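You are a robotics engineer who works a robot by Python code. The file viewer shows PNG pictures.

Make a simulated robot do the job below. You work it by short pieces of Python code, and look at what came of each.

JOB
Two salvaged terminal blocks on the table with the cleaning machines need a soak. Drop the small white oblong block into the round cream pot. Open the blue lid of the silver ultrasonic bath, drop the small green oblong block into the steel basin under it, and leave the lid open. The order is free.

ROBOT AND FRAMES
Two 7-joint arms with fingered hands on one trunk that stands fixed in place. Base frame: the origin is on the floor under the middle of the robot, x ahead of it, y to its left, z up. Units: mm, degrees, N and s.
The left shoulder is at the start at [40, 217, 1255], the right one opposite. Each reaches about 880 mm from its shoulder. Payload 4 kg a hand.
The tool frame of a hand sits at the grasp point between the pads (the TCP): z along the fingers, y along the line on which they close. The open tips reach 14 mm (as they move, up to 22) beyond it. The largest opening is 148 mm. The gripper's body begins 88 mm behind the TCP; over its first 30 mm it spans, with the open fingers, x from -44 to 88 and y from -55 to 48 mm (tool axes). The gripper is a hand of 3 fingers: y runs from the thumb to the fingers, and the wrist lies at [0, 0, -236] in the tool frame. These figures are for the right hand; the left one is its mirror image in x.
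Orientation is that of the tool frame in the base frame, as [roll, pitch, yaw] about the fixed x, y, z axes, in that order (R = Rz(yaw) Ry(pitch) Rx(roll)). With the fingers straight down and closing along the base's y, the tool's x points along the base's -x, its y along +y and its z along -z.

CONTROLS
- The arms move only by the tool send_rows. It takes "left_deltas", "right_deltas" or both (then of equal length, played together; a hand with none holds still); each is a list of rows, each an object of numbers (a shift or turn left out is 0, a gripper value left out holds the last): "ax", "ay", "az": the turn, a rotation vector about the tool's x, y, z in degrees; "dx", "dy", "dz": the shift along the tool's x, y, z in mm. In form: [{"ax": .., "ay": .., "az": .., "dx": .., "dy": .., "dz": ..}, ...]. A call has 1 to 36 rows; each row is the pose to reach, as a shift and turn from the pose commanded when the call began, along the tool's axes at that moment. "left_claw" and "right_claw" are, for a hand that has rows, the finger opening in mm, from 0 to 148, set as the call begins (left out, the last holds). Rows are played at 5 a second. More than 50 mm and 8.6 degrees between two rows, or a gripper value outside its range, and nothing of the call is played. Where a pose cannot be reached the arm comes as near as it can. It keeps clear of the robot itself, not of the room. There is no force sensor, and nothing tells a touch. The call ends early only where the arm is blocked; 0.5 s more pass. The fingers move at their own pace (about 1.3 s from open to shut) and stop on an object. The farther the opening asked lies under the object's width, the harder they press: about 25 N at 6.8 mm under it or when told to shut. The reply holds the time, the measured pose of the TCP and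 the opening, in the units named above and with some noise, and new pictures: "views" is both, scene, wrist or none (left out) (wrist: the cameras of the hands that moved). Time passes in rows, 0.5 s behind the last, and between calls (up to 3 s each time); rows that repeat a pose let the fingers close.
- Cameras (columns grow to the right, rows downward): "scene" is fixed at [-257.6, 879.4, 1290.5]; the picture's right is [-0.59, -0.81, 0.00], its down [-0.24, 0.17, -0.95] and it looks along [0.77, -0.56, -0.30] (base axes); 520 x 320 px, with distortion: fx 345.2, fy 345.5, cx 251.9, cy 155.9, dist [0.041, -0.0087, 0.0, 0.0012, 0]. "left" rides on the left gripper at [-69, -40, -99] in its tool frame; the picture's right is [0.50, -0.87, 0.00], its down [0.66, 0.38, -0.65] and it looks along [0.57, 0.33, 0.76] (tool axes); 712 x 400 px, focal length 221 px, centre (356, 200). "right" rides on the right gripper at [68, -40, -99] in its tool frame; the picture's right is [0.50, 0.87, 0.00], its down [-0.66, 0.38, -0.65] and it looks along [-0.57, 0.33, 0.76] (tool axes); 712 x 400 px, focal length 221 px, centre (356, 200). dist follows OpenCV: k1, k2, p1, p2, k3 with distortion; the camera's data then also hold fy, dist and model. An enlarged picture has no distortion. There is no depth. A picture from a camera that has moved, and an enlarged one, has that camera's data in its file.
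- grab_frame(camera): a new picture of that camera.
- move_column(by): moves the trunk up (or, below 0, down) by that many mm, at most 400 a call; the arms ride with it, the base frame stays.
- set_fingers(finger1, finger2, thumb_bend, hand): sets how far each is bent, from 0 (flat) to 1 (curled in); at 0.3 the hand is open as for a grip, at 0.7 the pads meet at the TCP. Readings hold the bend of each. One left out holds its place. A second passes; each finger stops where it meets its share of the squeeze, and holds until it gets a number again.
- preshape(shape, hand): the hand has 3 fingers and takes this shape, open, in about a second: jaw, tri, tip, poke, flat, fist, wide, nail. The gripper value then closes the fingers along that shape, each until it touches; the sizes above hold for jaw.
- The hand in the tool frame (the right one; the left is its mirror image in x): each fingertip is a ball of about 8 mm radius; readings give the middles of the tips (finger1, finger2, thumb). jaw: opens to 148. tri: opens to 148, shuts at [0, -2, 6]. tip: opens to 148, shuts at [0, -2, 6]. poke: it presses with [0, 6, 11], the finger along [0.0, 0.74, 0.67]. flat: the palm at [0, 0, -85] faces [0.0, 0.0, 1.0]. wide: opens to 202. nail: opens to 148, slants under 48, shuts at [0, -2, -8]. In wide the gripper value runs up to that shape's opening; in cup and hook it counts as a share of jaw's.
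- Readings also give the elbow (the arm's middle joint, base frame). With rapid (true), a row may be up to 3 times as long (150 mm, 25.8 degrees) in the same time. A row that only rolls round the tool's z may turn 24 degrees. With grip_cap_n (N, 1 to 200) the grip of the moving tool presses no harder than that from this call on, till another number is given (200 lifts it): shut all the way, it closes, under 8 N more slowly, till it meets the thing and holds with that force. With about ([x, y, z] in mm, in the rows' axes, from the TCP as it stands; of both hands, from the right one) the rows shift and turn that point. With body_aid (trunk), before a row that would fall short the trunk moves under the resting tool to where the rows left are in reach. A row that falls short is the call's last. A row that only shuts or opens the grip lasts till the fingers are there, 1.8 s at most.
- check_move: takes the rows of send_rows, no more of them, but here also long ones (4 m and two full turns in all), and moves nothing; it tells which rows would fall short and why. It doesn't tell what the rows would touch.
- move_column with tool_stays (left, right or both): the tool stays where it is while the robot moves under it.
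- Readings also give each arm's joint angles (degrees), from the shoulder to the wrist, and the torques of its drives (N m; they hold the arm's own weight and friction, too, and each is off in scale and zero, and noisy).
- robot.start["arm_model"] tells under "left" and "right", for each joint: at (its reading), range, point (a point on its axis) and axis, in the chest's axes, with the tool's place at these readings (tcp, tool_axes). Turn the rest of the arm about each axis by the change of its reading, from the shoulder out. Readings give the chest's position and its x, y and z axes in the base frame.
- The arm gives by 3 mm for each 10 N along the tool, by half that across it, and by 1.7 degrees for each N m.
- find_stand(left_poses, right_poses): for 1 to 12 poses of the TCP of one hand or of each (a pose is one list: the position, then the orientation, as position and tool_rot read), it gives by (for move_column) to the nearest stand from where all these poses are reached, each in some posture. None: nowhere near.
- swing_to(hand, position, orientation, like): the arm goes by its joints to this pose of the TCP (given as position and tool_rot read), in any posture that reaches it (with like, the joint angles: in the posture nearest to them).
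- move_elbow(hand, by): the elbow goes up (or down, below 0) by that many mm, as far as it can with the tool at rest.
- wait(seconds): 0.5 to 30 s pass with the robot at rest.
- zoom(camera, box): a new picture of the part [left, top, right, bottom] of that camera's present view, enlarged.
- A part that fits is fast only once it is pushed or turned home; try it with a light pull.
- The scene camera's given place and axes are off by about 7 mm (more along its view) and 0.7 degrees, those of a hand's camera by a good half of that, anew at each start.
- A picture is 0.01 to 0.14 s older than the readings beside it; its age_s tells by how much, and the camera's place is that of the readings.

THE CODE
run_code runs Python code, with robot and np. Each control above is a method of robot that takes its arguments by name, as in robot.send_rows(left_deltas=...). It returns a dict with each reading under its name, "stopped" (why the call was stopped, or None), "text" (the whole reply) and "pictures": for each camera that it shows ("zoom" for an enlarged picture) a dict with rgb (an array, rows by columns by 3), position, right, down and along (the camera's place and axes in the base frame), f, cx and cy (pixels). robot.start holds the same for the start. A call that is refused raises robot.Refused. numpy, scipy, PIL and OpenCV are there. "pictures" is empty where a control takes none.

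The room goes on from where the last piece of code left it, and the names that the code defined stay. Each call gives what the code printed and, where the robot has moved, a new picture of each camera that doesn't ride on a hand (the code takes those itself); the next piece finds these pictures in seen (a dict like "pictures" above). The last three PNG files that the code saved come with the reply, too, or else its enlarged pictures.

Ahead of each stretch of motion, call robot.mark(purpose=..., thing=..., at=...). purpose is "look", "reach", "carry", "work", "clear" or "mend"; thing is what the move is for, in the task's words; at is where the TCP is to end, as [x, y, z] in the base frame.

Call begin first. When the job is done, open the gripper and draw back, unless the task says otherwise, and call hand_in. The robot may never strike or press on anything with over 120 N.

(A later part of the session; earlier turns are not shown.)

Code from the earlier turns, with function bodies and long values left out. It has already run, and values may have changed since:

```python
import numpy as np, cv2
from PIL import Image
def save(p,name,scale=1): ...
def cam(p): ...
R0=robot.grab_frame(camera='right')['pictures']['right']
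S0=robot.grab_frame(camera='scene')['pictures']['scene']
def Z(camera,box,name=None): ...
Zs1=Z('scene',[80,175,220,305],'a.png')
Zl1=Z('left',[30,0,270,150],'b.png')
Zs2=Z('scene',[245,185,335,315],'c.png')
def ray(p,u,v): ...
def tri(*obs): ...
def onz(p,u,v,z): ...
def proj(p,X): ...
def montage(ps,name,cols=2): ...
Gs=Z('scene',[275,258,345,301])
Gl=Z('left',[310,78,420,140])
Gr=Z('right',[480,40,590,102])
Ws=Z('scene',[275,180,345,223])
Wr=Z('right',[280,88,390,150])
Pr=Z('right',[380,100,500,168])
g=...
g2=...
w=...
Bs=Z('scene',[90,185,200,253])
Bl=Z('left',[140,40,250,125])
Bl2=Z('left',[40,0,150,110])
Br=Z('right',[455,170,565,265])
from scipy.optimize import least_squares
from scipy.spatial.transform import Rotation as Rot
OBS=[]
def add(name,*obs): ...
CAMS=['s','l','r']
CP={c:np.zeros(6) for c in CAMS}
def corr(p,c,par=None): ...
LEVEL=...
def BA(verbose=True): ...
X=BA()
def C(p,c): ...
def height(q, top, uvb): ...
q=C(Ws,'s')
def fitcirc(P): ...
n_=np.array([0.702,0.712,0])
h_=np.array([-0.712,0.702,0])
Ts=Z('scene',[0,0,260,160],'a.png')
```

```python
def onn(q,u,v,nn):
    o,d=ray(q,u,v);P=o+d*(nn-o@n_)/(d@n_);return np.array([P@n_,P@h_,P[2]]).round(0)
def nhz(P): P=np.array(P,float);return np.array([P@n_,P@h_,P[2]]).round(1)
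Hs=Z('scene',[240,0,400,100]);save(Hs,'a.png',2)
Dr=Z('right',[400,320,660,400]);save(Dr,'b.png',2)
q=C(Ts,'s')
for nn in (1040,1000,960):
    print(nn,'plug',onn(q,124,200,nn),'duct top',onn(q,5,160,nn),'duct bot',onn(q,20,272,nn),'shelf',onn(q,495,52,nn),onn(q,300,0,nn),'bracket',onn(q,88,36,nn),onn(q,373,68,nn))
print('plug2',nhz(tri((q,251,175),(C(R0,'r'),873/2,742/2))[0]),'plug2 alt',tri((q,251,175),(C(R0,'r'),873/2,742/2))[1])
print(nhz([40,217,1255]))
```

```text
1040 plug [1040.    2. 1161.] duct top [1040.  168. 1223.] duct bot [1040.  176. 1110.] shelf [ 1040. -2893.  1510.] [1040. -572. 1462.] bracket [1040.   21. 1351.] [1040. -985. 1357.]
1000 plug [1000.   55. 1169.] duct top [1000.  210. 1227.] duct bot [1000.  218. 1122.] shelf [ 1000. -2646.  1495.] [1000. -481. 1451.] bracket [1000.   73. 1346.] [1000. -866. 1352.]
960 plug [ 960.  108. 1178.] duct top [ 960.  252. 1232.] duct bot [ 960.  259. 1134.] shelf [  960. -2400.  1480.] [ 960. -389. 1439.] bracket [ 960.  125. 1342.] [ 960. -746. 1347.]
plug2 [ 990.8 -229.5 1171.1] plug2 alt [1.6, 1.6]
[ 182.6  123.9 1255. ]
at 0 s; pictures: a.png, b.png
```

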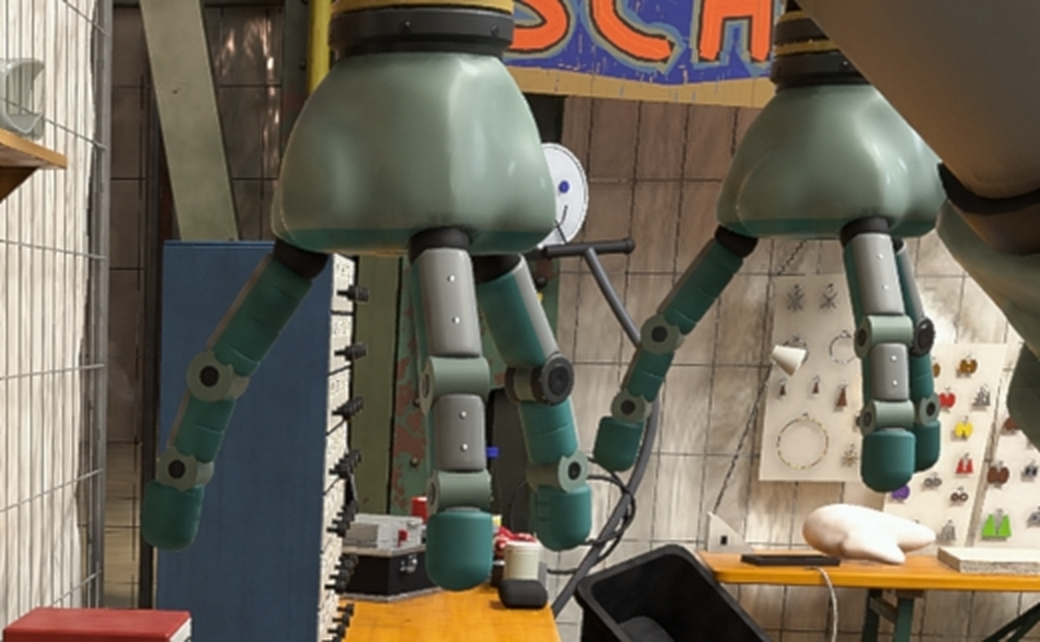

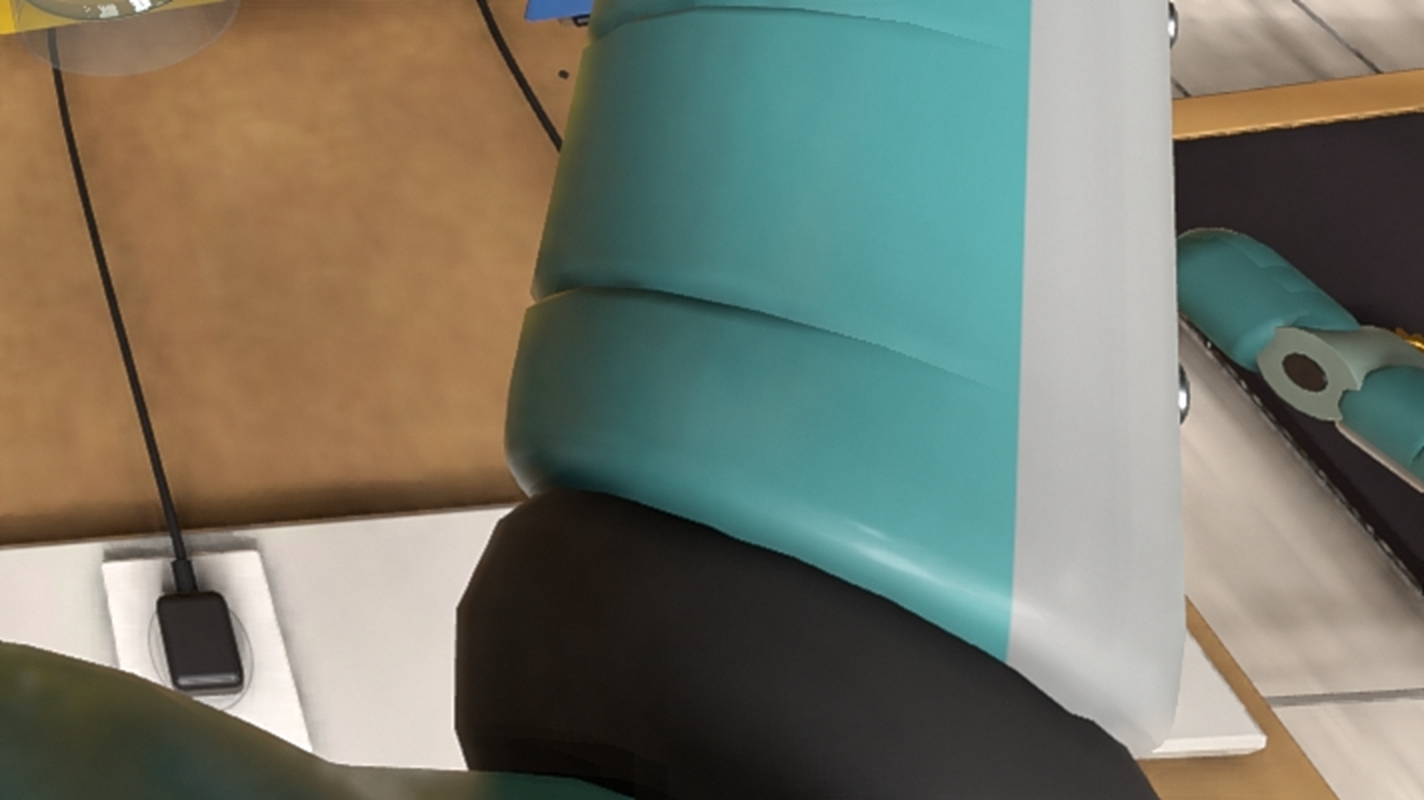

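```python
from scipy.spatial.transform import Slerp
from scipy.interpolate import CubicSpline, PchipInterpolator
n_=np.array([0.702,0.712,0]);n_/=np.linalg.norm(n_);z_=np.array([0,0,1.]);h_=np.cross(z_,n_)
def W(n,h,z): return n*n_+h*h_+z*z_
ST=dict(robot.start)
def pose(hand,r=None):
    r=ST if r is None else r
    return np.array(r[hand+'_position'],float),Rot.from_euler('xyz',r[hand+'_tool_rot'],degrees=True)
def frame(zdir,ydir):
    z=np.array(zdir,float);z/=np.linalg.norm(z);y=np.array(ydir,float);y=y-z*(y@z);y/=np.linalg.norm(y)
    return Rot.from_matrix(np.c_[np.cross(y,z),y,z])
def to_rows(p0,R0,poses):
    rows=[]
    for p,R in poses:
        d=R0.inv().apply(p-p0);a=np.degrees((R0.inv()*R).as_rotvec())
        rows.append(dict(dx=float(d[0]),dy=float(d[1]),dz=float(d[2]),ax=float(a[0]),ay=float(a[1]),az=float(a[2])))
    return rows
def bez(P,t):
    P=[np.array(p,float) for p in P]
    while len(P)>1: P=[a*(1-t)+b*t for a,b in zip(P[:-1],P[1:])]
    return P[0]
def slerp(Ra,Rb,t): return Ra*Rot.from_rotvec((Ra.inv()*Rb).as_rotvec()*np.clip(t,0,1))
def timed(fn,v=42,w=7.5,acc=3,dec=4):
    # fn(t) -> (p,R), t in 0..1; rows with a ramp up and down
    T=np.linspace(0,1,401);Q=[fn(t) for t in T]
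    ds=[max(np.linalg.norm(b[0]-a[0])/v,np.degrees((a[1].inv()*b[1]).magnitude())/w,1e-9) for a,b in zip(Q[:-1],Q[1:])]
    S=np.r_[0,np.cumsum(ds)];N=1
    while True:
        k=np.arange(N);sp=np.minimum(1,np.minimum((k+1)/(acc+1),(N-k)/(dec+1)))
        if sp.sum()>=S[-1]: break
        N+=1
    s=np.cumsum(sp)/sp.sum()*S[-1]
    return [fn(float(np.interp(x,S,T))) for x in s]
def show(r,hand):
    print('t',r['t'],'stopped',r['stopped'],'pos',r[hand+'_position'],'nhz',nhz(r[hand+'_position']),'rot',r[hand+'_tool_rot'],'w',r[hand+'_width'])
    print(' tips',r[hand+'_fingertips'],'bend',r[hand+'_bend']);print(' q',r[hand+'_joint angles'],'tq',r[hand+'_joint torques'],'elbow',r[hand+'_elbow'],'chest',r['chest position'])
CMD={h:pose(h) for h in ('left','right')}
def go(hand,poses,claw=None,views='both',**kw):
    global ST
    p0,R0=CMD[hand];a={hand+'_deltas':to_rows(p0,R0,poses),'views':views}
    if claw is not None: a[hand+'_claw']=claw
    r=robot.send_rows(**a,**kw);ST=r
    CMD[hand]=poses[-1] if not r['stopped'] else pose(hand,r)
    show(r,hand);pm,Rm=pose(hand,r)
    print(' err',(pm-poses[-1][0]).round(1),np.degrees((Rm*poses[-1][1].inv()).as_rotvec()).round(2))
    return r
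def chk(hand,poses):
    p0,R0=CMD[hand];r=robot.check_move(**{hand+'_deltas':to_rows(p0,R0,poses)});print(len(poses),'rows:',r['text'])
def lidR(phi):
    c,s=np.cos(np.radians(phi)),np.sin(np.radians(phi))
    return frame(c*n_-s*z_,-(s*n_+c*z_))
HN,HZ,HH=876.,929.4,92.
TIP=np.array([0,33,11.])
def lid_tip(th,u=148,zz=-11.5):
    c,s=np.cos(np.radians(th)),np.sin(np.radians(th))
    return W(HN-(u*c-zz*s),HH,HZ+u*s+zz*c)
def lid_pose(th,phi):
    R=lidR(phi);return lid_tip(th)-R.apply(TIP),R
p0,R0_=CMD['left'];Rt=lidR(18);pt=W(672,HH,908)-Rt.apply(TIP)
print(pt,nhz(pt),np.degrees((R0_.inv()*Rt).magnitude()))
app=timed(lambda t:(bez([p0,p0+W(90,40,-90),pt+W(-60,0,40),pt],t),slerp(R0_,Rt,t/0.92)))
chk('left',app)
chk('left',app[2::3]+[app[-1]]+[lid_pose(th,18+th*0.15) for th in range(0,111,10)])
```

```text
[406.10580183 542.92840195 942.78405198] [671.7  92.  942.8] 144.2486564226972
24 rows: left hand would fall short: row 10, 11, 12, 13, 14, 15, 16, 17, 18, 19, 20, 21, 22, 23, 24 (row 10: joint 4 at its end (1 is at the shoulder); short by 7.0 mm and 3.0 degrees; another posture of the arm reaches the last pose; with body_aid the robot looks for a place from which the rows are in reach)
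left fingertips at the last pose, as now bent (base frame): [[349.0, 587.0, 903.0], [450.0, 487.0, 903.0], [426.0, 564.0, 1020.0]]
21 rows: left hand would fall short: row 4, 5, 6, 7, 8, 9, 10, 11, 12, 13, 14, 15, 16, 17, 18, 19, 20 (row 4: joint 4 at its end (1 is at the shoulder); short by 46.0 mm and 17.0 degrees; another posture of the arm reaches the last pose; with body_aid the robot looks for a place from which the rows are in reach)
left fingertips at the last pose, as now bent (base frame): [[518.0, 760.0, 1069.0], [620.0, 660.0, 1069.0], [618.0, 760.0, 1171.0]]
at 0 s; pictures: scene
```

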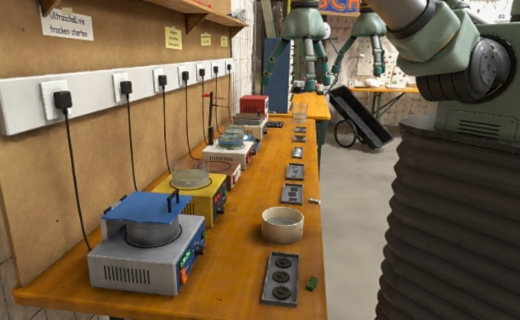

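```python
AM=robot.start['arm_model']
def fk(hand,q,chest=None):
    m=AM[hand];T=np.eye(4);pts=[]
    for i in range(7):
        p=np.array(m['point'][i]);pts.append((T@np.r_[p,1])[:3])
        a=np.array(m['axis'][i]);R=Rot.from_rotvec(a/np.linalg.norm(a)*np.radians(q[i]-m['at'][i])).as_matrix()
        J=np.eye(4);J[:3,:3]=R;J[:3,3]=p-R@p;T=T@J
    c=np.array(ST['chest position'] if chest is None else chest)
    return (T@np.r_[m['tcp'],1])[:3]+c,Rot.from_matrix(T[:3,:3]@np.array(m['tool_axes']).T),np.array(pts)+c
def ik(hand,p,R,q0,chest=None):
    rg=np.array(AM[hand]['range'])
    def f(q):
        a,B,_=fk(hand,q,chest);return np.r_[a-p,np.degrees((B*R.inv()).as_rotvec())*3,(q-q0)*0.02]
    s=least_squares(f,np.clip(q0,rg[:,0]+.1,rg[:,1]-.1),bounds=(rg[:,0],rg[:,1]));return s.x,np.linalg.norm(s.fun[:6])
def sim(hand,poses,q=None,every=2,chest=None):
    q=np.array(ST[hand+'_joint angles'] if q is None else q,float)
    for i,(p,R) in enumerate(poses):
        q,e=ik(hand,p,R,q,chest)
        if i%every==0 or i==len(poses)-1: print(i,nhz(p),q.round(0),round(e,1),'elbow',fk(hand,q,chest)[2][3].round(0))
    return q
WR=np.array([0,0,-236.])
def wrist(p,R): return p+R.apply(WR)
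def orient(yaw,tilt,tdir=None):
    # thumb towards base azimuth yaw; fingers tipped by tilt towards tdir
    tdir=n_ if tdir is None else tdir
    R=frame(-z_,-np.array([np.cos(np.radians(yaw)),np.sin(np.radians(yaw)),0]))
    return Rot.from_rotvec(np.cross(-z_,tdir)*np.radians(tilt))*R
AZN=np.degrees(np.arctan2(n_[1],n_[0]))
print(np.degrees((orient(AZN,72).inv()*Rt).magnitude()))
w0=wrist(p0,R0_);w1=wrist(pt,Rt)
def ss(t): t=np.clip(t,0,1);return t*t*(3-2*t)
def fa(t):
    R=orient(-90+(AZN+90)*np.clip(t/0.85,0,1),72*np.clip(t/0.95,0,1))
    w=bez([w0,w0+W(40,40,-150),w1+W(-10,0,90),w1],t)
    return w-R.apply(WR),R
app=timed(fa);q=sim('left',app)
arc=[lid_pose(th,18+th*0.15) for th in range(0,111,10)]
q=sim('left',arc,q)
chk('left',app);chk('left',app[1::2]+[app[-1]]+arc)
```

```text
1.1686104102908856e-14
0 [ 458.     8.4 1217.1] [-11. 123.  32. 126. -86. 103. -74.] 0.0 elbow [ 104.  514. 1458.]
2 [ 479.7   14.8 1193.6] [-11. 121.  29. 128. -93. 100. -64.] 0.0 elbow [ 104.  523. 1445.]
4 [ 511.2   25.  1156.9] [ -12.  117.   25.  132. -104.   98.  -46.] 0.0 elbow [ 104.  536. 1421.]
6 [ 539.1   35.1 1122. ] [ -15.  113.   21.  135. -118.   96.  -29.] 0.0 elbow [ 105.  549. 1394.]
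8 [ 563.6   45.  1089.3] [ -18.  108.   18.  138. -132.   97.  -12.] 0.0 elbow [ 105.  560. 1363.]
10 [ 585.    54.4 1059.2] [ -23.  104.   16.  139. -148.   98.    4.] 0.0 elbow [ 104.  569. 1332.]
12 [ 603.6   63.1 1032.3] [ -31.  101.   16.  140. -163.   99.   20.] 0.0 elbow [ 104.  573. 1306.]
14 [ 619.7   71.  1008.9] [ -32.  121.   -4.  137. -164.   77.   64.] 13.1 elbow [ 163.  531. 1396.]
16 [633.6  78.  989.5] [ -39.  126.   -3.  133. -164.   74.   85.] 32.9 elbow [ 200.  511. 1403.]
18 [645.7  83.7 974.3] [ -54.  147.   -7.  129. -164.   72.  124.] 49.3 elbow [ 302.  418. 1413.]
20 [656.4  88.1 963.7] [ -59.  147.   -4.  126. -164.   78.  137.] 61.5 elbow [ 316.  417. 1389.]
22 [668.   91.3 957.5] [ -63.  147.   -2.  122. -164.   84.  140.] 75.0 elbow [ 327.  416. 1367.]
24 [671.7  92.  942.8] [ -66.  147.   -1.  119. -164.   84.  141.] 79.4 elbow [ 332.  415. 1353.]
0 [727.7  92.  952.7] [ -66.  147.   -4.  110. -164.   76.  142.] 69.3 elbow [ 331.  417. 1353.]
2 [ 734.5   92.  1004. ] [ -55.  147.  -10.  115. -164.   71.  141.] 58.5 elbow [ 306.  419. 1405.]
4 [ 758.6   92.  1050.3] [ -39.  135.  -10.  115. -164.   63.  123.] 43.3 elbow [ 223.  479. 1433.]
6 [ 797.2   92.  1086.2] [ -29.  121.   -6.  110. -164.   60.  104.] 21.6 elbow [ 156.  531. 1403.]
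8 [ 845.9   92.  1107.2] [ -32.  117.   -0.  101. -164.   55.   99.] 0.5 elbow [ 155.  540. 1382.]
10 [ 899.1   92.  1110.8] [ -41.  121.    5.   84. -147.   41.   93.] 0.0 elbow [ 189.  526. 1381.]
11 [ 925.4   92.  1105.8] [ -48.  124.    7.   75. -135.   33.   88.] 0.0 elbow [ 212.  517. 1373.]
25 rows: left hand would fall short: row 14, 15, 16, 17, 18, 19, 20, 21, 22, 23, 24, 25 (row 14: joint 5 at its end (1 is at the shoulder); short by 4.0 mm and 2.0 degrees; another posture of the arm reaches the last pose; with body_aid the robot looks for a place from which the rows are in reach)
left fingertips at the last pose, as now bent (base frame): [[349.0, 587.0, 903.0], [450.0, 487.0, 903.0], [426.0, 564.0, 1020.0]]
25 rows: left hand would fall short: row 7, 8, 9, 10, 11, 12, 13, 14, 15, 16, 17, 18, 19, 20, 21, 22 (row 7: joint 5 at its end (1 is at the shoulder); short by 4.0 mm and 2.0 degrees; another posture of the arm reaches the last pose; with body_aid the robot looks for a place from which the rows are in reach)
left fingertips at the last pose, as now bent (base frame): [[518.0, 760.0, 1069.0], [620.0, 660.0, 1069.0], [618.0, 760.0, 1171.0]]
at 0 s; pictures: scene
```

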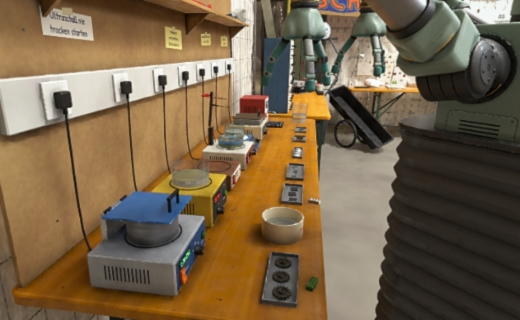

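```python
def all_ik(hand,p,R,chest=None,n=60,seed=0):
    rg=np.array(AM[hand]['range']);rs=np.random.RandomState(seed);out=[]
    for i in range(n):
        q,e=ik(hand,p,R,rs.uniform(rg[:,0],rg[:,1]),chest)
        if e<1:
            m=np.min(np.minimum(q-rg[:,0],rg[:,1]-q));out.append((fk(hand,q,chest)[2][3],q,m))
    out.sort(key=lambda o:(o[1][5]>0,o[0][2]))
    last=None
    for e,q,m in out:
        if last is None or np.abs(q-last).max()>10:
            print('  ',q.round(0),'elbow nhz',nhz(e).round(0),'margin',round(m));last=q
    return out
print('prelift');all_ik('left',pt,Rt);
print('lid end');all_ik('left',*lid_pose(95,30));
print('green');all_ik('left',np.array([205,362,790.]),orient(25,0));
print('basin');all_ik('left',W(785,92,905),orient(35,25));
```

```text
125.   4. -95. -61.] elbow nhz [ 377.  360. 1054.] margin 19
   [ 57. -20. 109. 125.  47. -79. 116.] elbow nhz [ 319. -153. 1056.] margin 3
   [-15.  62. -17. 125.   6. -98. -54.] elbow nhz [ 397.  360. 1076.] margin 19
   [ 67. -15. 121. 125.  50. -86. 106.] elbow nhz [ 359. -159. 1101.] margin 8
   [  -5.   71.  -35.  125.   11. -105.  -40.] elbow nhz [ 434.  351. 1118.] margin 19
   [   5.   74.  -48.  125.   14. -108.  -33.] elbow nhz [ 450.  343. 1138.] margin 19
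   [  23.   77.  -70.  125.   17. -111.  -25.] elbow nhz [ 469.  331. 1159.] margin 19
   [  36.   78.  -84.  125.   19. -112.  -21.] elbow nhz [ 478.  322. 1170.] margin 19
   [ 81.  -4. 139. 125.  54. -99.  89.] elbow nhz [ 431. -134. 1178.] margin 8
   [  56.   77. -108.  125.   22. -115.  -14.] elbow nhz [ 491.  308. 1187.] margin 19
   [  76.   74. -132.  125.   26. -117.   -6.] elbow nhz [ 507.  286. 1208.] margin 15
   [  87.    4.  147.  125.   55. -105.   81.] elbow nhz [ 467. -103. 1214.] margin 0
   [  1.  -5.  42. 125. 159.  60. -16.] elbow nhz [198.  95. 890.] margin 5
   [  6. -10.  49. 125. 164.  59. -28.] elbow nhz [198.  52. 896.] margin 0
   [-10.  11.  27. 125. 146.  65.  12.] elbow nhz [220. 204. 900.] margin 18
   [-16.  25.  16. 125. 137.  73.  31.] elbow nhz [259. 280. 933.] margin 19
   [-19.  45.   1. 125. 129.  86.  51.] elbow nhz [ 329.  344. 1002.] margin 19
   [ 11.  76. -55. 125. 125. 109.  80.] elbow nhz [ 458.  339. 1146.] margin 19
   [ 28.  77. -75. 125. 125. 111.  84.] elbow nhz [ 472.  328. 1163.] margin 19
   [  75.   75. -131.  125.  127.  117.   95.] elbow nhz [ 506.  287. 1207.] margin 16
lid end
   [  37.   35.   25.   90.   30.  -95. -142.] elbow nhz [ 479.  136. 1041.] margin 30
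   [  49.   20.   44.   90.   15.  -92. -167.] elbow nhz [ 473.   32. 1052.] margin 5
   [  32.   46.   13.   90.   38.  -93. -127.] elbow nhz [ 484.  200. 1063.] margin 45
   [ 61.  11.  59.  90.   3. -85. 172.] elbow nhz [ 471.  -36. 1096.] margin 0
   [  30.   60.   -2.   90.   45.  -88. -112.] elbow nhz [ 490.  258. 1110.] margin 54
   [ 67.   8.  67.  90.  -3. -80. 162.] elbow nhz [ 471.  -61. 1126.] margin 10
   [ 39.  73. -28.  90.  49. -79. -98.] elbow nhz [ 496.  296. 1178.] margin 54
   [ 77.   5.  79.  90. -11. -73. 146.] elbow nhz [ 472.  -87. 1179.] margin 26
   [ 50.  77. -45.  90.  50. -75. -93.] elbow nhz [ 498.  302. 1205.] margin 54
   [ 61.  79. -60.  90.  51. -73. -91.] elbow nhz [ 499.  304. 1222.] margin 54
   [ 76.  80. -78.  90.  51. -71. -88.] elbow nhz [ 500.  305. 1239.] margin 54
   [ 84.  80. -88.  90.  51. -69. -86.] elbow nhz [ 500.  305. 1247.] margin 54
   [ 112.   78. -123.   90.   51.  -65.  -81.] elbow nhz [ 502.  301. 1278.] margin 24
   [-39. 118.   5.  90.  47. -48. -59.] elbow nhz [ 503.  253. 1374.] margin 27
   [118.  15. 130.  90. -17. -36.  68.] elbow nhz [ 488.  -18. 1400.] margin 17
   [-39. 127.  -6.  90.  42. -41. -46.] elbow nhz [ 503.  216. 1406.] margin 20
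   [130.  28. 147.  90.   4. -29.  20.] elbow nhz [ 495.   70. 1438.] margin 0
   [-47. 147. -27.  90.  14. -29.   3.] elbow nhz [ 497.  103. 1441.] margin 0
   [ 37.  37.  23.  90. 154.  95. -17.] elbow nhz [ 480.  145. 1042.] margin 10
   [ 54.  15.  51.  90. 136.  89. -49.] elbow nhz [ 472.   -2. 1069.] margin 28
   [ 32.  49.  11.  90. 164.  93.   1.] elbow nhz [ 485.  212. 1069.] margin 0
   [ 54.  15.  51.  90. 136.  89. -50.] elbow nhz [ 472.   -4. 1070.] margin 28
   [ 65.   9.  64.  90. 132.  82. -62.] elbow nhz [ 471.  -54. 1115.] margin 32
   [ 73.   5.  75.  90. 130.  75. -71.] elbow nhz [ 472.  -80. 1160.] margin 28
   [ 105.   79. -113.   90. -164.   66.   61.] elbow nhz [ 501.  303. 1270.] margin 0
   [ -45.  109.   24.   90. -160.   57.   79.] elbow nhz [ 503.  285. 1327.] margin 4
   [ -41.  135.  -15.   90. -164.   35.  133.] elbow nhz [ 501.  174. 1428.] margin 0
green
   [ -20.   16.   22.  134.   99. -164.  -85.] elbow nhz [200. 269. 919.] margin 0
   [  19.  -22.   71.  134.   39. -156. -172.] elbow nhz [188. -44. 929.] margin 0
   [  50.  -23.  107.  134.   -3. -116.  129.] elbow nhz [ 284. -145. 1026.] margin 0
   [ -27.   56.   -6.  134.   78. -107.  -83.] elbow nhz [ 350.  381. 1056.] margin 10
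   [  61.  -19.  118.  134.  -12. -103.  113.] elbow nhz [ 328. -158. 1069.] margin 4
   [-22.  66. -18. 134.  73. -95. -79.] elbow nhz [ 395.  378. 1099.] margin 10
   [ 73. -10. 133. 134. -19. -86.  93.] elbow nhz [ 390. -151. 1129.] margin 10
   [167. 107. 147. 134.  69. -86. -75.] elbow nhz [ 426.  366. 1130.] margin 0
   [  0.  77. -50. 134.  66. -81. -72.] elbow nhz [ 446.  354. 1150.] margin 10
   [ 78.  -5. 140. 134. -21. -78.  82.] elbow nhz [ 424. -136. 1160.] margin 7
   [ 20.  79. -72. 134.  64. -76. -70.] elbow nhz [ 463.  341. 1167.] margin 10
   [ 41.  79. -96. 134.  61. -72. -67.] elbow nhz [ 477.  328. 1181.] margin 10
   [  15.  -21.   67.  134.   81.  164. -128.] elbow nhz [180. -24. 919.] margin 0
   [  21.  -23.   73.  134.   86.  153. -126.] elbow nhz [192. -52. 933.] margin 0
   [-25.  32.  11. 134. 164. 137. -12.] elbow nhz [253. 337. 966.] margin 0
   [  50.  -23.  107.  134.   99.  116. -128.] elbow nhz [ 284. -145. 1027.] margin 0
   [  62.  -18.  120.  134.  104.  102. -132.] elbow nhz [ 332. -158. 1074.] margin 5
   [ -22.   66.  -18.  134. -164.   95.   44.] elbow nhz [ 395.  378. 1099.] margin 0
   [ -15.   72.  -30.  134. -161.   87.   53.] elbow nhz [ 422.  368. 1125.] margin 3
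   [  22.   79.  -74.  134. -159.   75.   68.] elbow nhz [ 464.  340. 1168.] margin 5
   [  41.   79.  -96.  134. -159.   72.   73.] elbow nhz [ 477.  328. 1181.] margin 5
   [  63.   78. -122.  134. -159.   67.   80.] elbow nhz [ 492.  310. 1196.] margin 5
basin
   [  44.   13.   55.   84.   13. -114. -172.] elbow nhz [ 438.   12. 1017.] margin 0
   [  22.   43.   12.   84.   62. -114. -125.] elbow nhz [ 452.  213. 1024.] margin 47
   [  53.    8.   68.   84.   -3. -105.  172.] elbow nhz [ 444.  -33. 1052.] margin 0
   [  21.   53.   -1.   84.   69. -105. -118.] elbow nhz [ 464.  251. 1059.] margin 54
   [ 61.   6.  78.  84. -15. -96. 161.] elbow nhz [ 452.  -58. 1086.] margin 11
   [ 69.   5.  89.  84. -26. -86. 149.] elbow nhz [ 462.  -76. 1127.] margin 23
   [  28.   67.  -27.   84.   76.  -88. -112.] elbow nhz [ 485.  286. 1129.] margin 60
   [ 77.   5.  99.  84. -37. -76. 139.] elbow nhz [ 473.  -82. 1169.] margin 28
   [  48.   74.  -60.   84.   79.  -75. -109.] elbow nhz [ 500.  291. 1182.] margin 60
   [  62.   75.  -80.   84.   81.  -70. -108.] elbow nhz [ 506.  288. 1204.] margin 60
   [ 94.  12. 122.  84. -59. -50. 119.] elbow nhz [ 500.  -59. 1262.] margin 25
   [102.  18. 134.  84. -70. -36. 110.] elbow nhz [ 513.  -26. 1304.] margin 13
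   [109.  26. 147.  84. -84. -19. 102.] elbow nhz [ 526.   26. 1338.] margin 0
   [ -62.  135.   -9.   84.   98.  -12. -106.] elbow nhz [ 536.  138. 1350.] margin 4
   [ 28.  30.  27.  84. 146. 121. -41.] elbow nhz [440. 143. 995.] margin 18
   [ 22.  42.  14.  84. 164. 115. -23.] elbow nhz [ 450.  205. 1018.] margin 0
   [ 45.  12.  56.  84. 118. 113. -68.] elbow nhz [ 438.    8. 1019.] margin 35
   [ 59.   6.  76.  84. 108.  98. -77.] elbow nhz [ 450.  -53. 1077.] margin 29
   [  23.   62.  -15.   84. -164.   95.    9.] elbow nhz [ 477.  277. 1101.] margin 0
   [ 64.   5.  82.  84. 106.  92. -79.] elbow nhz [ 456.  -66. 1101.] margin 28
   [ 74.   5.  96.  84. 101.  79. -82.] elbow nhz [ 469.  -81. 1154.] margin 28
   [  35.   71.  -41.   84. -149.   82.   23.] elbow nhz [ 492.  291. 1155.] margin 15
   [  60.   75.  -77.   84. -138.   71.   33.] elbow nhz [ 505.  289. 1201.] margin 26
   [  78.   75. -101.   84. -133.   64.   38.] elbow nhz [ 511.  282. 1225.] margin 31
   [ 109.   69. -147.   84. -119.   48.   51.] elbow nhz [ 524.  252. 1281.] margin 0
   [ -66.  115.   23.   84. -115.   42.   54.] elbow nhz [ 528.  238. 1298.] margin 0
   [-63. 137. -13.  84. -82.   8.  66.] elbow nhz [ 535.  123. 1352.] margin 3
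   [-65. 143. -19.  84.  32.   2. -38.] elbow nhz [ 534.   90. 1353.] margin 1
at 0 s; pictures: none, as the robot has not moved
```

```python
qs=np.array(ST['left_joint angles'])
Rs=lidR(22);ps=W(650,HH,945)-Rs.apply(TIP)
for qi in ([-15,62,-17,125,6,-98,-54],[-5,71,-35,125,11,-105,-40],[-20,85,-20,125,11,-105,-30],[-19,45,0,125,0,-85,-70]):
    qt,e=ik('left',ps,Rs,np.array(qi,float));print('target',qt.round(0),e,nhz(ps))
    for t in np.linspace(0,1,11):
        p,R,pts=fk('left',qs+(qt-qs)*t);d=(ps-p0)/np.linalg.norm(ps-p0);off=np.linalg.norm((p-p0)-d*((p-p0)@d))
        print('   ',p.round(0),nhz(p).round(0),'off',round(off),'wrist',nhz(pts[5]).round(0),'elbow',nhz(pts[3]).round(0))
print(nhz(ST['right_position']),nhz(ST['right_elbow']))
```

```text
target [ -18.   65.   -9.  134.   19. -107.  -55.] 0.005617586880377998 [652.2  92.  979.7]
    [ 309.  326. 1224.] [ 449.    9. 1224.] off 3 wrist [ 448.   10. 1460.] elbow [ 436.  289. 1461.]
    [ 338.  285. 1202.] [ 440.  -41. 1202.] off 53 wrist [ 473.   26. 1425.] elbow [ 450.  305. 1427.]
    [ 370.  246. 1201.] [ 434.  -91. 1201.] off 100 wrist [ 492.   42. 1387.] elbow [ 460.  319. 1392.]
    [ 406.  224. 1217.] [ 445. -132. 1217.] off 134 wrist [ 505.   56. 1346.] elbow [ 466.  332. 1355.]
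    [ 447.  231. 1238.] [ 478. -156. 1238.] off 161 wrist [ 513.   68. 1303.] elbow [ 468.  344. 1317.]
    [ 485.  270. 1247.] [ 533. -156. 1247.] off 183 wrist [ 514.   78. 1260.] elbow [ 466.  353. 1279.]
    [ 513.  331. 1231.] [ 596. -133. 1231.] off 195 wrist [ 509.   86. 1217.] elbow [ 461.  360. 1240.]
    [ 519.  401. 1187.] [ 650.  -88. 1187.] off 185 wrist [ 498.   91. 1176.] elbow [ 452.  366. 1202.]
    [ 499.  464. 1121.] [ 681.  -30. 1121.] off 146 wrist [ 481.   94. 1136.] elbow [ 439.  369. 1165.]
    [ 454.  508. 1047.] [ 681.   33. 1047.] off 80 wrist [ 460.   94. 1100.] elbow [ 422.  370. 1129.]
    [392. 529. 980.] [652.  92. 980.] off 0 wrist [ 434.   92. 1068.] elbow [ 402.  368. 1094.]
target [  -6.   76.  -30.  134.   24. -112.  -38.] 0.004814998480798186 [652.2  92.  979.7]
    [ 309.  326. 1224.] [ 449.    9. 1224.] off 3 wrist [ 448.   10. 1460.] elbow [ 436.  289. 1461.]
    [ 337.  288. 1200.] [ 442.  -38. 1200.] off 51 wrist [ 472.   26. 1425.] elbow [ 446.  304. 1434.]
    [ 369.  252. 1196.] [ 438.  -86. 1196.] off 96 wrist [ 492.   42. 1387.] elbow [ 454.  318. 1405.]
    [ 407.  233. 1208.] [ 451. -126. 1208.] off 132 wrist [ 505.   56. 1346.] elbow [ 459.  330. 1375.]
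    [ 449.  241. 1222.] [ 487. -151. 1222.] off 160 wrist [ 513.   68. 1304.] elbow [ 463.  340. 1344.]
    [ 489.  278. 1224.] [ 541. -152. 1224.] off 182 wrist [ 514.   79. 1261.] elbow [ 465.  349. 1313.]
    [ 515.  338. 1204.] [ 602. -130. 1204.] off 191 wrist [ 509.   86. 1218.] elbow [ 465.  355. 1280.]
    [ 519.  405. 1158.] [ 653.  -85. 1158.] off 177 wrist [ 498.   91. 1177.] elbow [ 462.  359. 1248.]
    [ 496.  465. 1096.] [ 680.  -27. 1096.] off 135 wrist [ 481.   94. 1137.] elbow [ 458.  361. 1215.]
    [ 450.  507. 1032.] [ 678.   36. 1032.] off 72 wrist [ 460.   94. 1101.] elbow [ 452.  361. 1183.]
    [392. 529. 980.] [652.  92. 980.] off 0 wrist [ 434.   92. 1068.] elbow [ 444.  358. 1152.]
target [ -11.   74.  -23.  134.   23. -110.  -42.] 0.008571311309871824 [652.2  92.  979.7]
    [ 309.  326. 1224.] [ 449.    9. 1224.] off 3 wrist [ 448.   10. 1460.] elbow [ 436.  289. 1461.]
    [ 337.  287. 1201.] [ 441.  -39. 1200.] off 52 wrist [ 472.   26. 1425.] elbow [ 447.  304. 1432.]
    [ 369.  250. 1197.] [ 437.  -88. 1197.] off 98 wrist [ 492.   41. 1387.] elbow [ 456.  318. 1402.]
    [ 407.  229. 1209.] [ 449. -129. 1210.] off 133 wrist [ 505.   55. 1346.] elbow [ 462.  330. 1371.]
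    [ 449.  237. 1225.] [ 484. -154. 1225.] off 161 wrist [ 512.   67. 1304.] elbow [ 466.  340. 1338.]
    [ 488.  274. 1229.] [ 538. -156. 1229.] off 183 wrist [ 514.   77. 1261.] elbow [ 467.  349. 1305.]
    [ 515.  334. 1210.] [ 599. -133. 1210.] off 193 wrist [ 509.   84. 1218.] elbow [ 465.  355. 1271.]
    [ 520.  402. 1165.] [ 651.  -88. 1165.] off 180 wrist [ 498.   90. 1177.] elbow [ 461.  360. 1238.]
    [ 498.  463. 1102.] [ 679.  -30. 1102.] off 139 wrist [ 481.   93. 1137.] elbow [ 455.  363. 1204.]
    [ 452.  507. 1036.] [ 678.   34. 1036.] off 74 wrist [ 460.   94. 1101.] elbow [ 446.  364. 1171.]
    [392. 529. 980.] [652.  92. 980.] off 0 wrist [ 434.   92. 1068.] elbow [ 434.  362. 1139.]
target [-19.  49.   4. 134.  15. -99. -78.] 0.008007949295473655 [652.2  92.  979.7]
    [ 309.  326. 1224.] [ 449.    9. 1224.] off 3 wrist [ 448.   10. 1460.] elbow [ 436.  289. 1461.]
    [ 338.  284. 1204.] [ 440.  -42. 1204.] off 53 wrist [ 473.   31. 1426.] elbow [ 452.  309. 1419.]
    [ 369.  244. 1209.] [ 433.  -91. 1209.] off 97 wrist [ 493.   50. 1388.] elbow [ 462.  327. 1375.]
    [ 404.  224. 1233.] [ 443. -130. 1233.] off 128 wrist [ 507.   66. 1347.] elbow [ 467.  342. 1328.]
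    [ 441.  235. 1262.] [ 476. -149. 1262.] off 153 wrist [ 514.   80. 1304.] elbow [ 466.  354. 1281.]
    [ 476.  277. 1279.] [ 531. -144. 1279.] off 176 wrist [ 515.   90. 1260.] elbow [ 459.  362. 1233.]
    [ 501.  343. 1268.] [ 596. -116. 1268.] off 193 wrist [ 510.   98. 1216.] elbow [ 446.  368. 1186.]
    [ 508.  416. 1224.] [ 653.  -69. 1224.] off 189 wrist [ 498.  101. 1174.] elbow [ 428.  370. 1140.]
    [ 491.  479. 1152.] [ 686.  -14. 1152.] off 154 wrist [ 481.  102. 1135.] elbow [ 405.  368. 1097.]
    [ 451.  518. 1064.] [ 686.   43. 1064.] off 88 wrist [ 459.   98. 1099.] elbow [ 377.  362. 1057.]
    [392. 529. 980.] [652.  92. 980.] off 0 wrist [ 434.   92. 1068.] elbow [ 345.  353. 1020.]
[ 278.7 -261.6 1236.2] [  65.6 -438.  1425.1]
at 0 s; pictures: none, as the robot has not moved
```

```python
Rs=lidR(20);ps=W(655,HH,932)-Rs.apply(TIP)
qt,e=ik('left',ps,Rs,np.array([-18,65,-9,134,19,-107,-55.]));print(qt.round(0),e)
robot.mark(purpose='reach',thing='blue lid of the silver ultrasonic bath',at=[float(x) for x in lid_pose(-6,20)[0]])
r=robot.swing_to(hand='left',position=[float(x) for x in ps],orientation=[float(x) for x in Rs.as_euler('xyz',degrees=True)],like=[float(x) for x in qt])
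ST=r;CMD['left']=(ps,Rs);show(r,'left');print(ps)
L1=robot.grab_frame(camera='left')['pictures']['left'];save(L1,'a.png',2)
```

```text
[ -17.   64.  -12.  132.   13. -104.  -54.] 0.0022177309856705072
t 6.3 stopped None pos [396.2, 531.2, 967.1] nhz [656.4  90.8 967.1] rot [-110.2, -0.3, -44.8] w 148.1
 tips [[-70.8, 41.3, 6.1], [71.0, 40.6, 5.0], [0.8, -82.7, 7.3]] bend [0.3, 0.3, 0.3]
 q [-18.5, 62.9, -10.3, 132.7, 13.2, -103.9, -55.6] tq [2.57, 12.13, 5.53, 3.33, -0.59, -0.57, 0.01] elbow [12.2, 538.5, 1083.3] chest [3.7, 1.7, 1252.3]
[395.02270822 531.68742952 966.77207806]
at 6 s; pictures: scene, a.png
```

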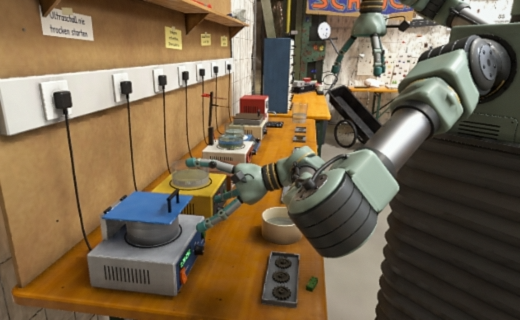

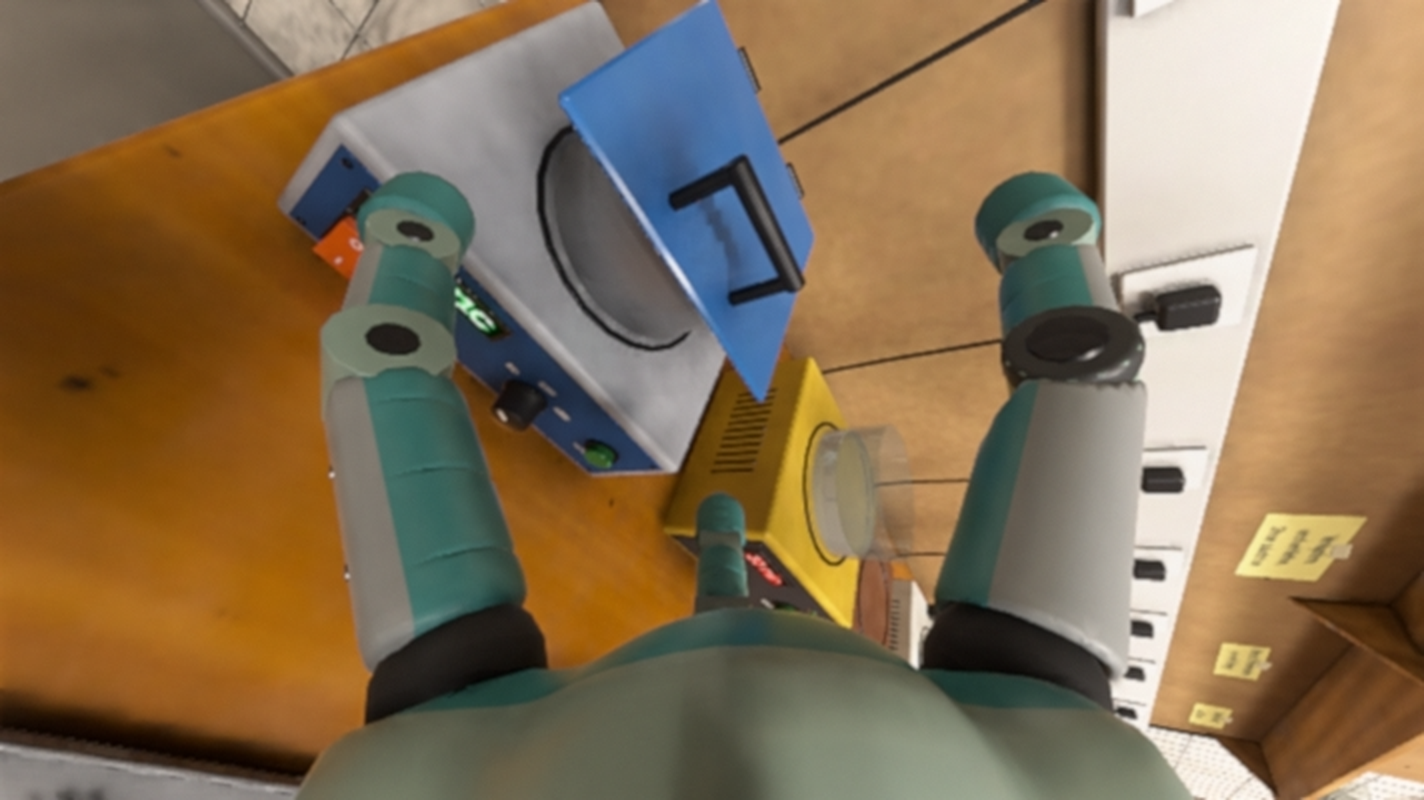

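```python
M1=Z('left',[260,0,420,105]);M2=Z('left',[260,105,420,245])
def mark_img(p,c,pts,name,scale=2):
    im=cv2.resize(p['rgb'].astype(np.uint8),None,fx=scale,fy=scale,interpolation=cv2.INTER_CUBIC);q=C(p,c)
    for k,P in pts.items():
        u,v=proj(q,P)
        if abs(u)<5000 and abs(v)<5000:
            cv2.circle(im,(int(u*scale),int(v*scale)),3,(255,0,0),-1);cv2.putText(im,k,(int(u*scale)+5,int(v*scale)-5),0,0.5,(255,255,0),1)
    Image.fromarray(im).save(name)
mark_img(M1,'l',X,'a.png');mark_img(M2,'l',X,'b.png')
```

```text
at 6 s; pictures: a.png, b.png
```

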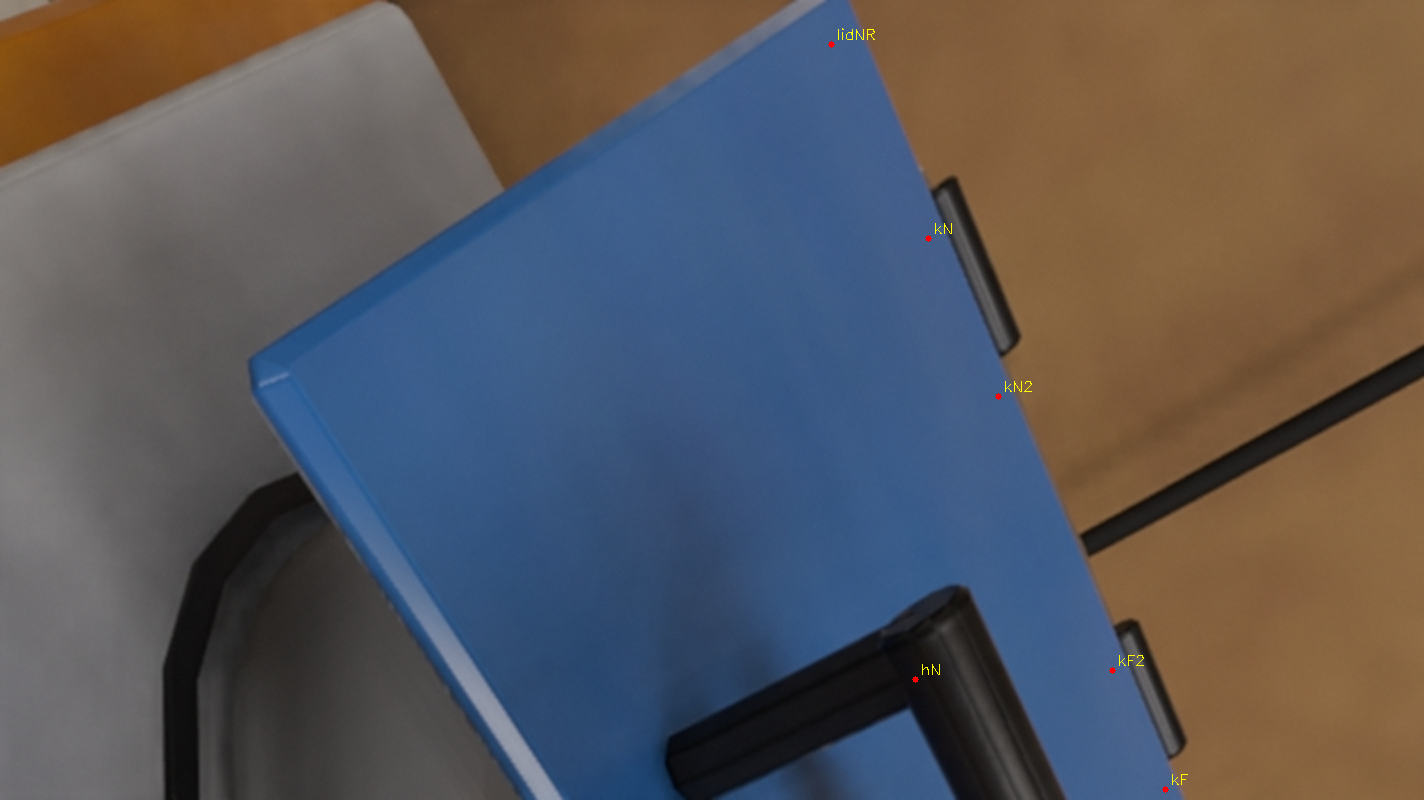

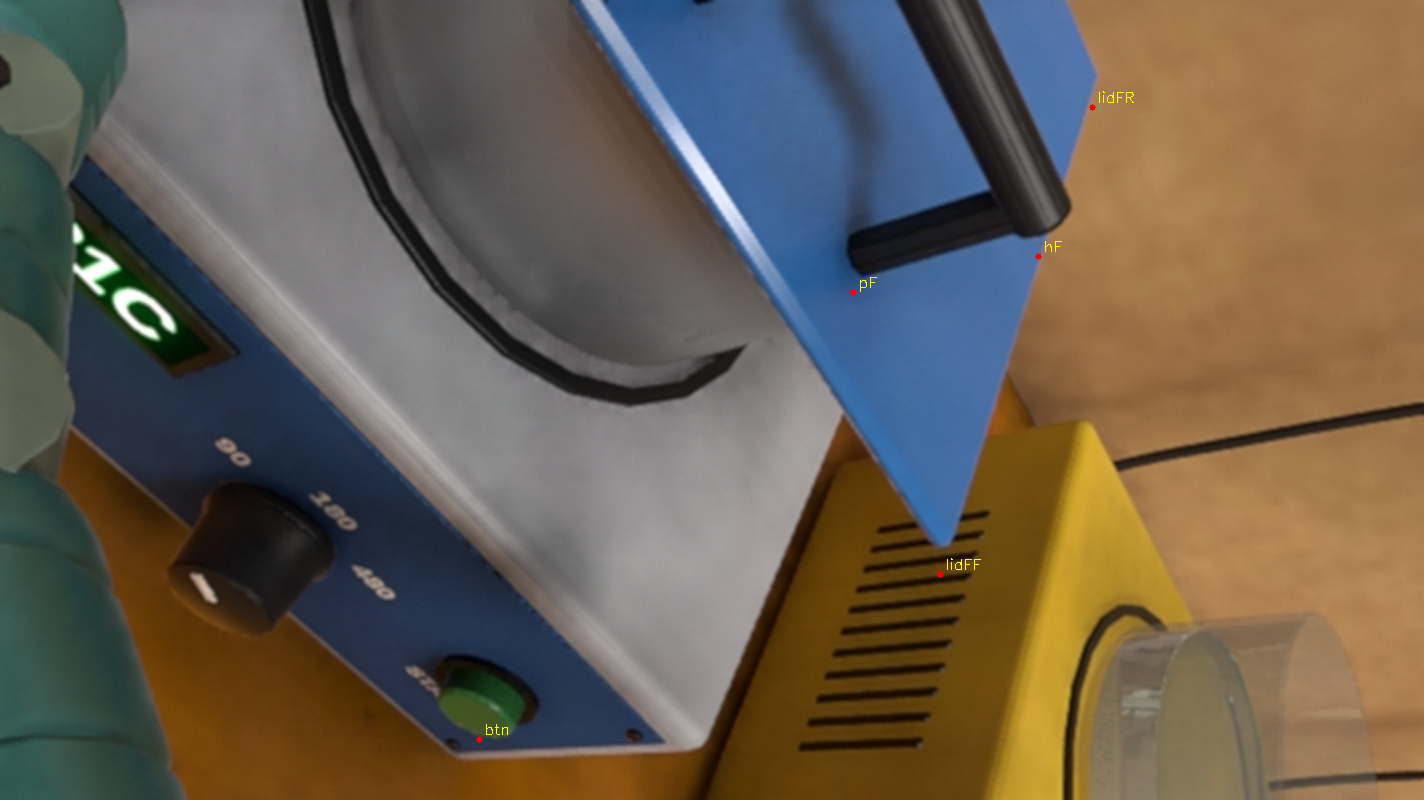

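```python
add('lidNF',('l',M1,140,186),('s',Bs,378,179))
add('hN',('l',M1,464,307));add('kN',('l',M1,470,96));add('kN2',('l',M1,503,173));add('kF2',('l',M1,562,315));add('kF',('l',M1,586,374))
add('hF',('l',M2,521,110));add('lidFF',('l',M2,473,270));add('lidFR',('l',M2,548,38));add('btn',('l',M2,238,354));add('pF',('l',M2,430,127))
add('lidNR',('l',L1,357,0.5))
LEVEL[1].append('lidNF')
def shot(c,p): return (c,)+tuple(np.round(p['position'],0))
SP={}
def C(p,c):
    p=cam(p);return corr(p,c,CP[c]+SP.get(shot(c,p),np.zeros(6)))
def BA(verbose=True,only=None):
    names=sorted({o[0] for o in OBS});shots=sorted({shot(o[1],o[2]) for o in OBS if o[1]!='s'})
    X0=[tri(*[(C(o[2],o[1]),o[3],o[4]) for o in OBS if o[0]==n])[0] for n in names]
    x0=np.concatenate([CP[c] for c in CAMS]+[SP.get(s,np.zeros(6)) for s in shots]+X0);k0=18+6*len(shots)
    keys=[shot(o[1],o[2]) for o in OBS]
    def f(x):
        par={c:x[6*i:6*i+6] for i,c in enumerate(CAMS)};sp={s:x[18+6*i:24+6*i] for i,s in enumerate(shots)};X=dict(zip(names,x[k0:].reshape(-1,3)))
        r=[];cache={}
        for (n,c,p,u,v),k in zip(OBS,keys):
            if k not in cache: cache[k]=corr(p,c,par[c]+sp.get(k,0))
            q=dict(cache[k]);q.update(f=p['f'],cx=p['cx'],cy=p['cy'])
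            uu,vv=proj(q,X[n]);d=np.linalg.norm(X[n]-q['position']);s=np.hypot(1.2,0.5*p['f']/d)
            r+=[(uu-u)/s,(vv-v)/s]
        for c in CAMS:
            st,sr=((5,5,8),0.5) if c=='s' else ((2.5,2.5,3),0.3)
            r+=list(par[c][:3]/np.array(st))+list(par[c][3:]/sr)
        for s in shots: r+=list(sp[s][:3]/0.8)+list(sp[s][3:]/0.15)
        for L in LEVEL:
            z=np.array([X[n][2] for n in L if n in X]);r+=list((z-z.mean())/0.7)
        return np.array(r)
    s=least_squares(f,x0,loss='soft_l1',f_scale=2,max_nfev=30)
    for i,c in enumerate(CAMS): CP[c]=s.x[6*i:6*i+6]
    for i,k in enumerate(shots): SP[k]=s.x[18+6*i:24+6*i]
    X=dict(zip(names,s.x[k0:].reshape(-1,3)))
    Cv=np.linalg.inv(s.jac.T@s.jac);sd=np.sqrt(np.diag(Cv))[k0:].reshape(-1,3)
    if verbose:
        for c in CAMS: print(c,CP[c].round(2))
        for k in shots: print(k,SP[k].round(2))
        rr=f(s.x)
        for i,n in enumerate(names):
            if only is None or n[0] in only: print(n,X[n].round(1),nhz(X[n]),sd[i].round(1),[round(float(np.hypot(rr[2*k],rr[2*k+1])),1) for k,o in enumerate(OBS) if o[0]==n])
    return X
X=BA()
for z in (857,860,863,866):
    a=fitcirc([nhz(onz(C(Bs,'s'),u/2,v/2,z)) for u,v in [(328,490),(420,575),(545,588),(700,566),(815,505),(862,430),(845,380)]])
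    b=fitcirc([nhz(onz(C(Zl1,'l'),u,v,z)) for u,v in [(350,48),(400,60),(460,102),(495,150),(514,200)]])
    c=fitcirc([nhz(onz(C(M2,'l'),u/2,v/2,z)) for u,v in [(318,10),(340,105),(385,200),(445,285),(510,345),(570,383),(630,397),(685,388),(730,358)]])
    print(z,a,b,c)
```

```text
s [ 3.5   3.91 -3.34  0.3   0.04 -0.37]
l [-2.52  2.48 -5.3  -0.26 -0.26 -0.28]
r [ 0.97 -1.26  1.17  0.09 -0.06 -0.05]
('l', np.float64(289.0), np.float64(523.0), np.float64(1038.0)) [ 0.01  0.18 -0.04 -0.05  0.02 -0.02]
('l', np.float64(381.0), np.float64(289.0), np.float64(1321.0)) [-0.24  0.05 -0.24 -0.01 -0.08 -0.04]
('r', np.float64(315.0), np.float64(-26.0), np.float64(1334.0)) [ 0.1  -0.13  0.08  0.02 -0.02 -0.01]
btn [468.9 499.9 818.6] [685.1  17.1 818.6] [1.5 1.8 2.8] [1.2, 1.3, 1.1, 0.8]
g0 [201.4 381.4 780. ] [413.  124.3 780. ] [1.5 1.7 2.9] [0.3, 0.2, 0.4]
g1 [194.2 377.8 779.9] [405.4 126.9 779.9] [1.5 1.7 2.9] [0.2, 0.4, 0.3]
g2 [214.2 354.1 779.9] [402.6  96.1 779.9] [1.5 1.7 2.9] [0.2, 0.3, 0.0]
g3 [207.  350.6 780.1] [395.   98.8 780.1] [1.5 1.7 2.9] [0.2, 0.2, 0.0]
gear1 [221.9 442.6 779.1] [471.  152.7 779.1] [1.5 1.8 2.9] [0.2, 0.2]
gear2 [265.1 407.6 779. ] [476.4  97.4 779. ] [1.5 1.7 2.9] [0.6, 0.7]
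hF [466.9 569.1 964.6] [733.   67.1 964.6] [1.3 1.9 2.2] [1.0, 1.0, 0.7]
hN [426.6 609.4 964.8] [733.5 124.1 964.8] [1.3 2.  2.2] [0.2, 0.1, 0.3]
kF [583.8 660.2 930.1] [880.   47.8 930.1] [1.8 2.3 2.4] [0.7, 0.2, 0.6]
kF2 [566.3 676.1 930.2] [879.1  71.4 930.2] [1.7 2.3 2.4] [0.7, 0.6, 0.7]
kN [516.8 725.8 930.1] [879.6 141.6 930.1] [1.6 2.4 2.4] [0.8, 0.5, 0.6]
kN2 [533.7 710.  930.3] [880.3 118.4 930.3] [1.7 2.4 2.4] [0.7, 0.4, 0.6]
lidFF [484.  522.1 930.7] [711.6  22.  930.7] [1.4 1.8 2.3] [0.6, 0.3, 0.9, 0.3]
lidFR [596.4 634.  931.4] [870.2  20.4 931.4] [2.  2.2 2.4] [0.7, 0.2, 0.6]
lidNF [380.2 626.8 931.2] [713.2 169.4 931.2] [1.3 2.1 2.3] [0.1, 0.3]
lidNR [491.9 738.9 931.1] [871.5 168.5 931.1] [1.6 2.5 2.4] [0.3, 0.9, 1.3]
pF [464.3 571.2 932.6] [732.8  70.4 932.6] [1.4 1.9 2.3] [0.7, 0.6, 0.3]
t2FE [650.8 -37.3 779.3] [ 430.3 -489.6  779.3] [3.3 2.3 3. ] [0.2, 0.2]
t2NE [530.6  84.  779.6] [ 432.4 -318.9  779.6] [2.5 1.8 2.9] [0.4, 0.1]
trayFE [299.5 311.7 779.4] [432.3   5.6 779.4] [1.6 1.7 2.9] [2.3, 0.7]
trayFW [352.8 367.5 779.2] [509.3   6.8 779.2] [1.6 1.8 2.9] [0.9, 0.3]
trayNE [172.2 443.8 779.5] [436.9 189.  779.5] [1.5 1.9 2.9] [1.0, 0.8, 0.6]
trayNW [223.9 495.7 779.3] [510.1 188.6 779.3] [1.5 2.  2.9] [0.5, 0.3]
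w0 [535.1  41.  779.2] [ 404.9 -352.2  779.2] [2.6 1.9 3. ] [1.7, 0.6]
w1 [538.7  33.3 779.9] [ 401.9 -360.2  779.9] [2.6 1.9 2.9] [0.2, 0.1]
w2 [507.9  28.1 779.7] [ 376.6 -341.9  779.7] [2.5 1.9 2.9] [0.4, 0.1]
w3 [511.2  20.6 780.4] [ 373.6 -349.6  780.4] [2.6 1.9 3. ] [1.1, 0.4]
857 (array([791. ,  90.5]), np.float64(67.1), np.float64(0.62)) (array([791.2,  96.1]), np.float64(66.5), np.float64(0.28)) (array([792.2,  94.2]), np.float64(67.9), np.float64(0.22))
860 (array([788.5,  95.5]), np.float64(66.6), np.float64(0.63)) (array([789.2,  95.1]), np.float64(66.1), np.float64(0.28)) (array([788.6,  95.3]), np.float64(66.9), np.float64(0.2))
863 (array([786. , 100.5]), np.float64(66.1), np.float64(0.63)) (array([787.4,  94.4]), np.float64(65.9), np.float64(0.28)) (array([784.9,  96.5]), np.float64(65.7), np.float64(0.2))
866 (array([783.7, 105.4]), np.float64(65.7), np.float64(0.6)) (array([785.1,  93. ]), np.float64(65.2), np.float64(0.27)) (array([781.4,  97.7]), np.float64(64.7), np.float64(0.19))
at 6 s; pictures: none, as the robot has not moved
```

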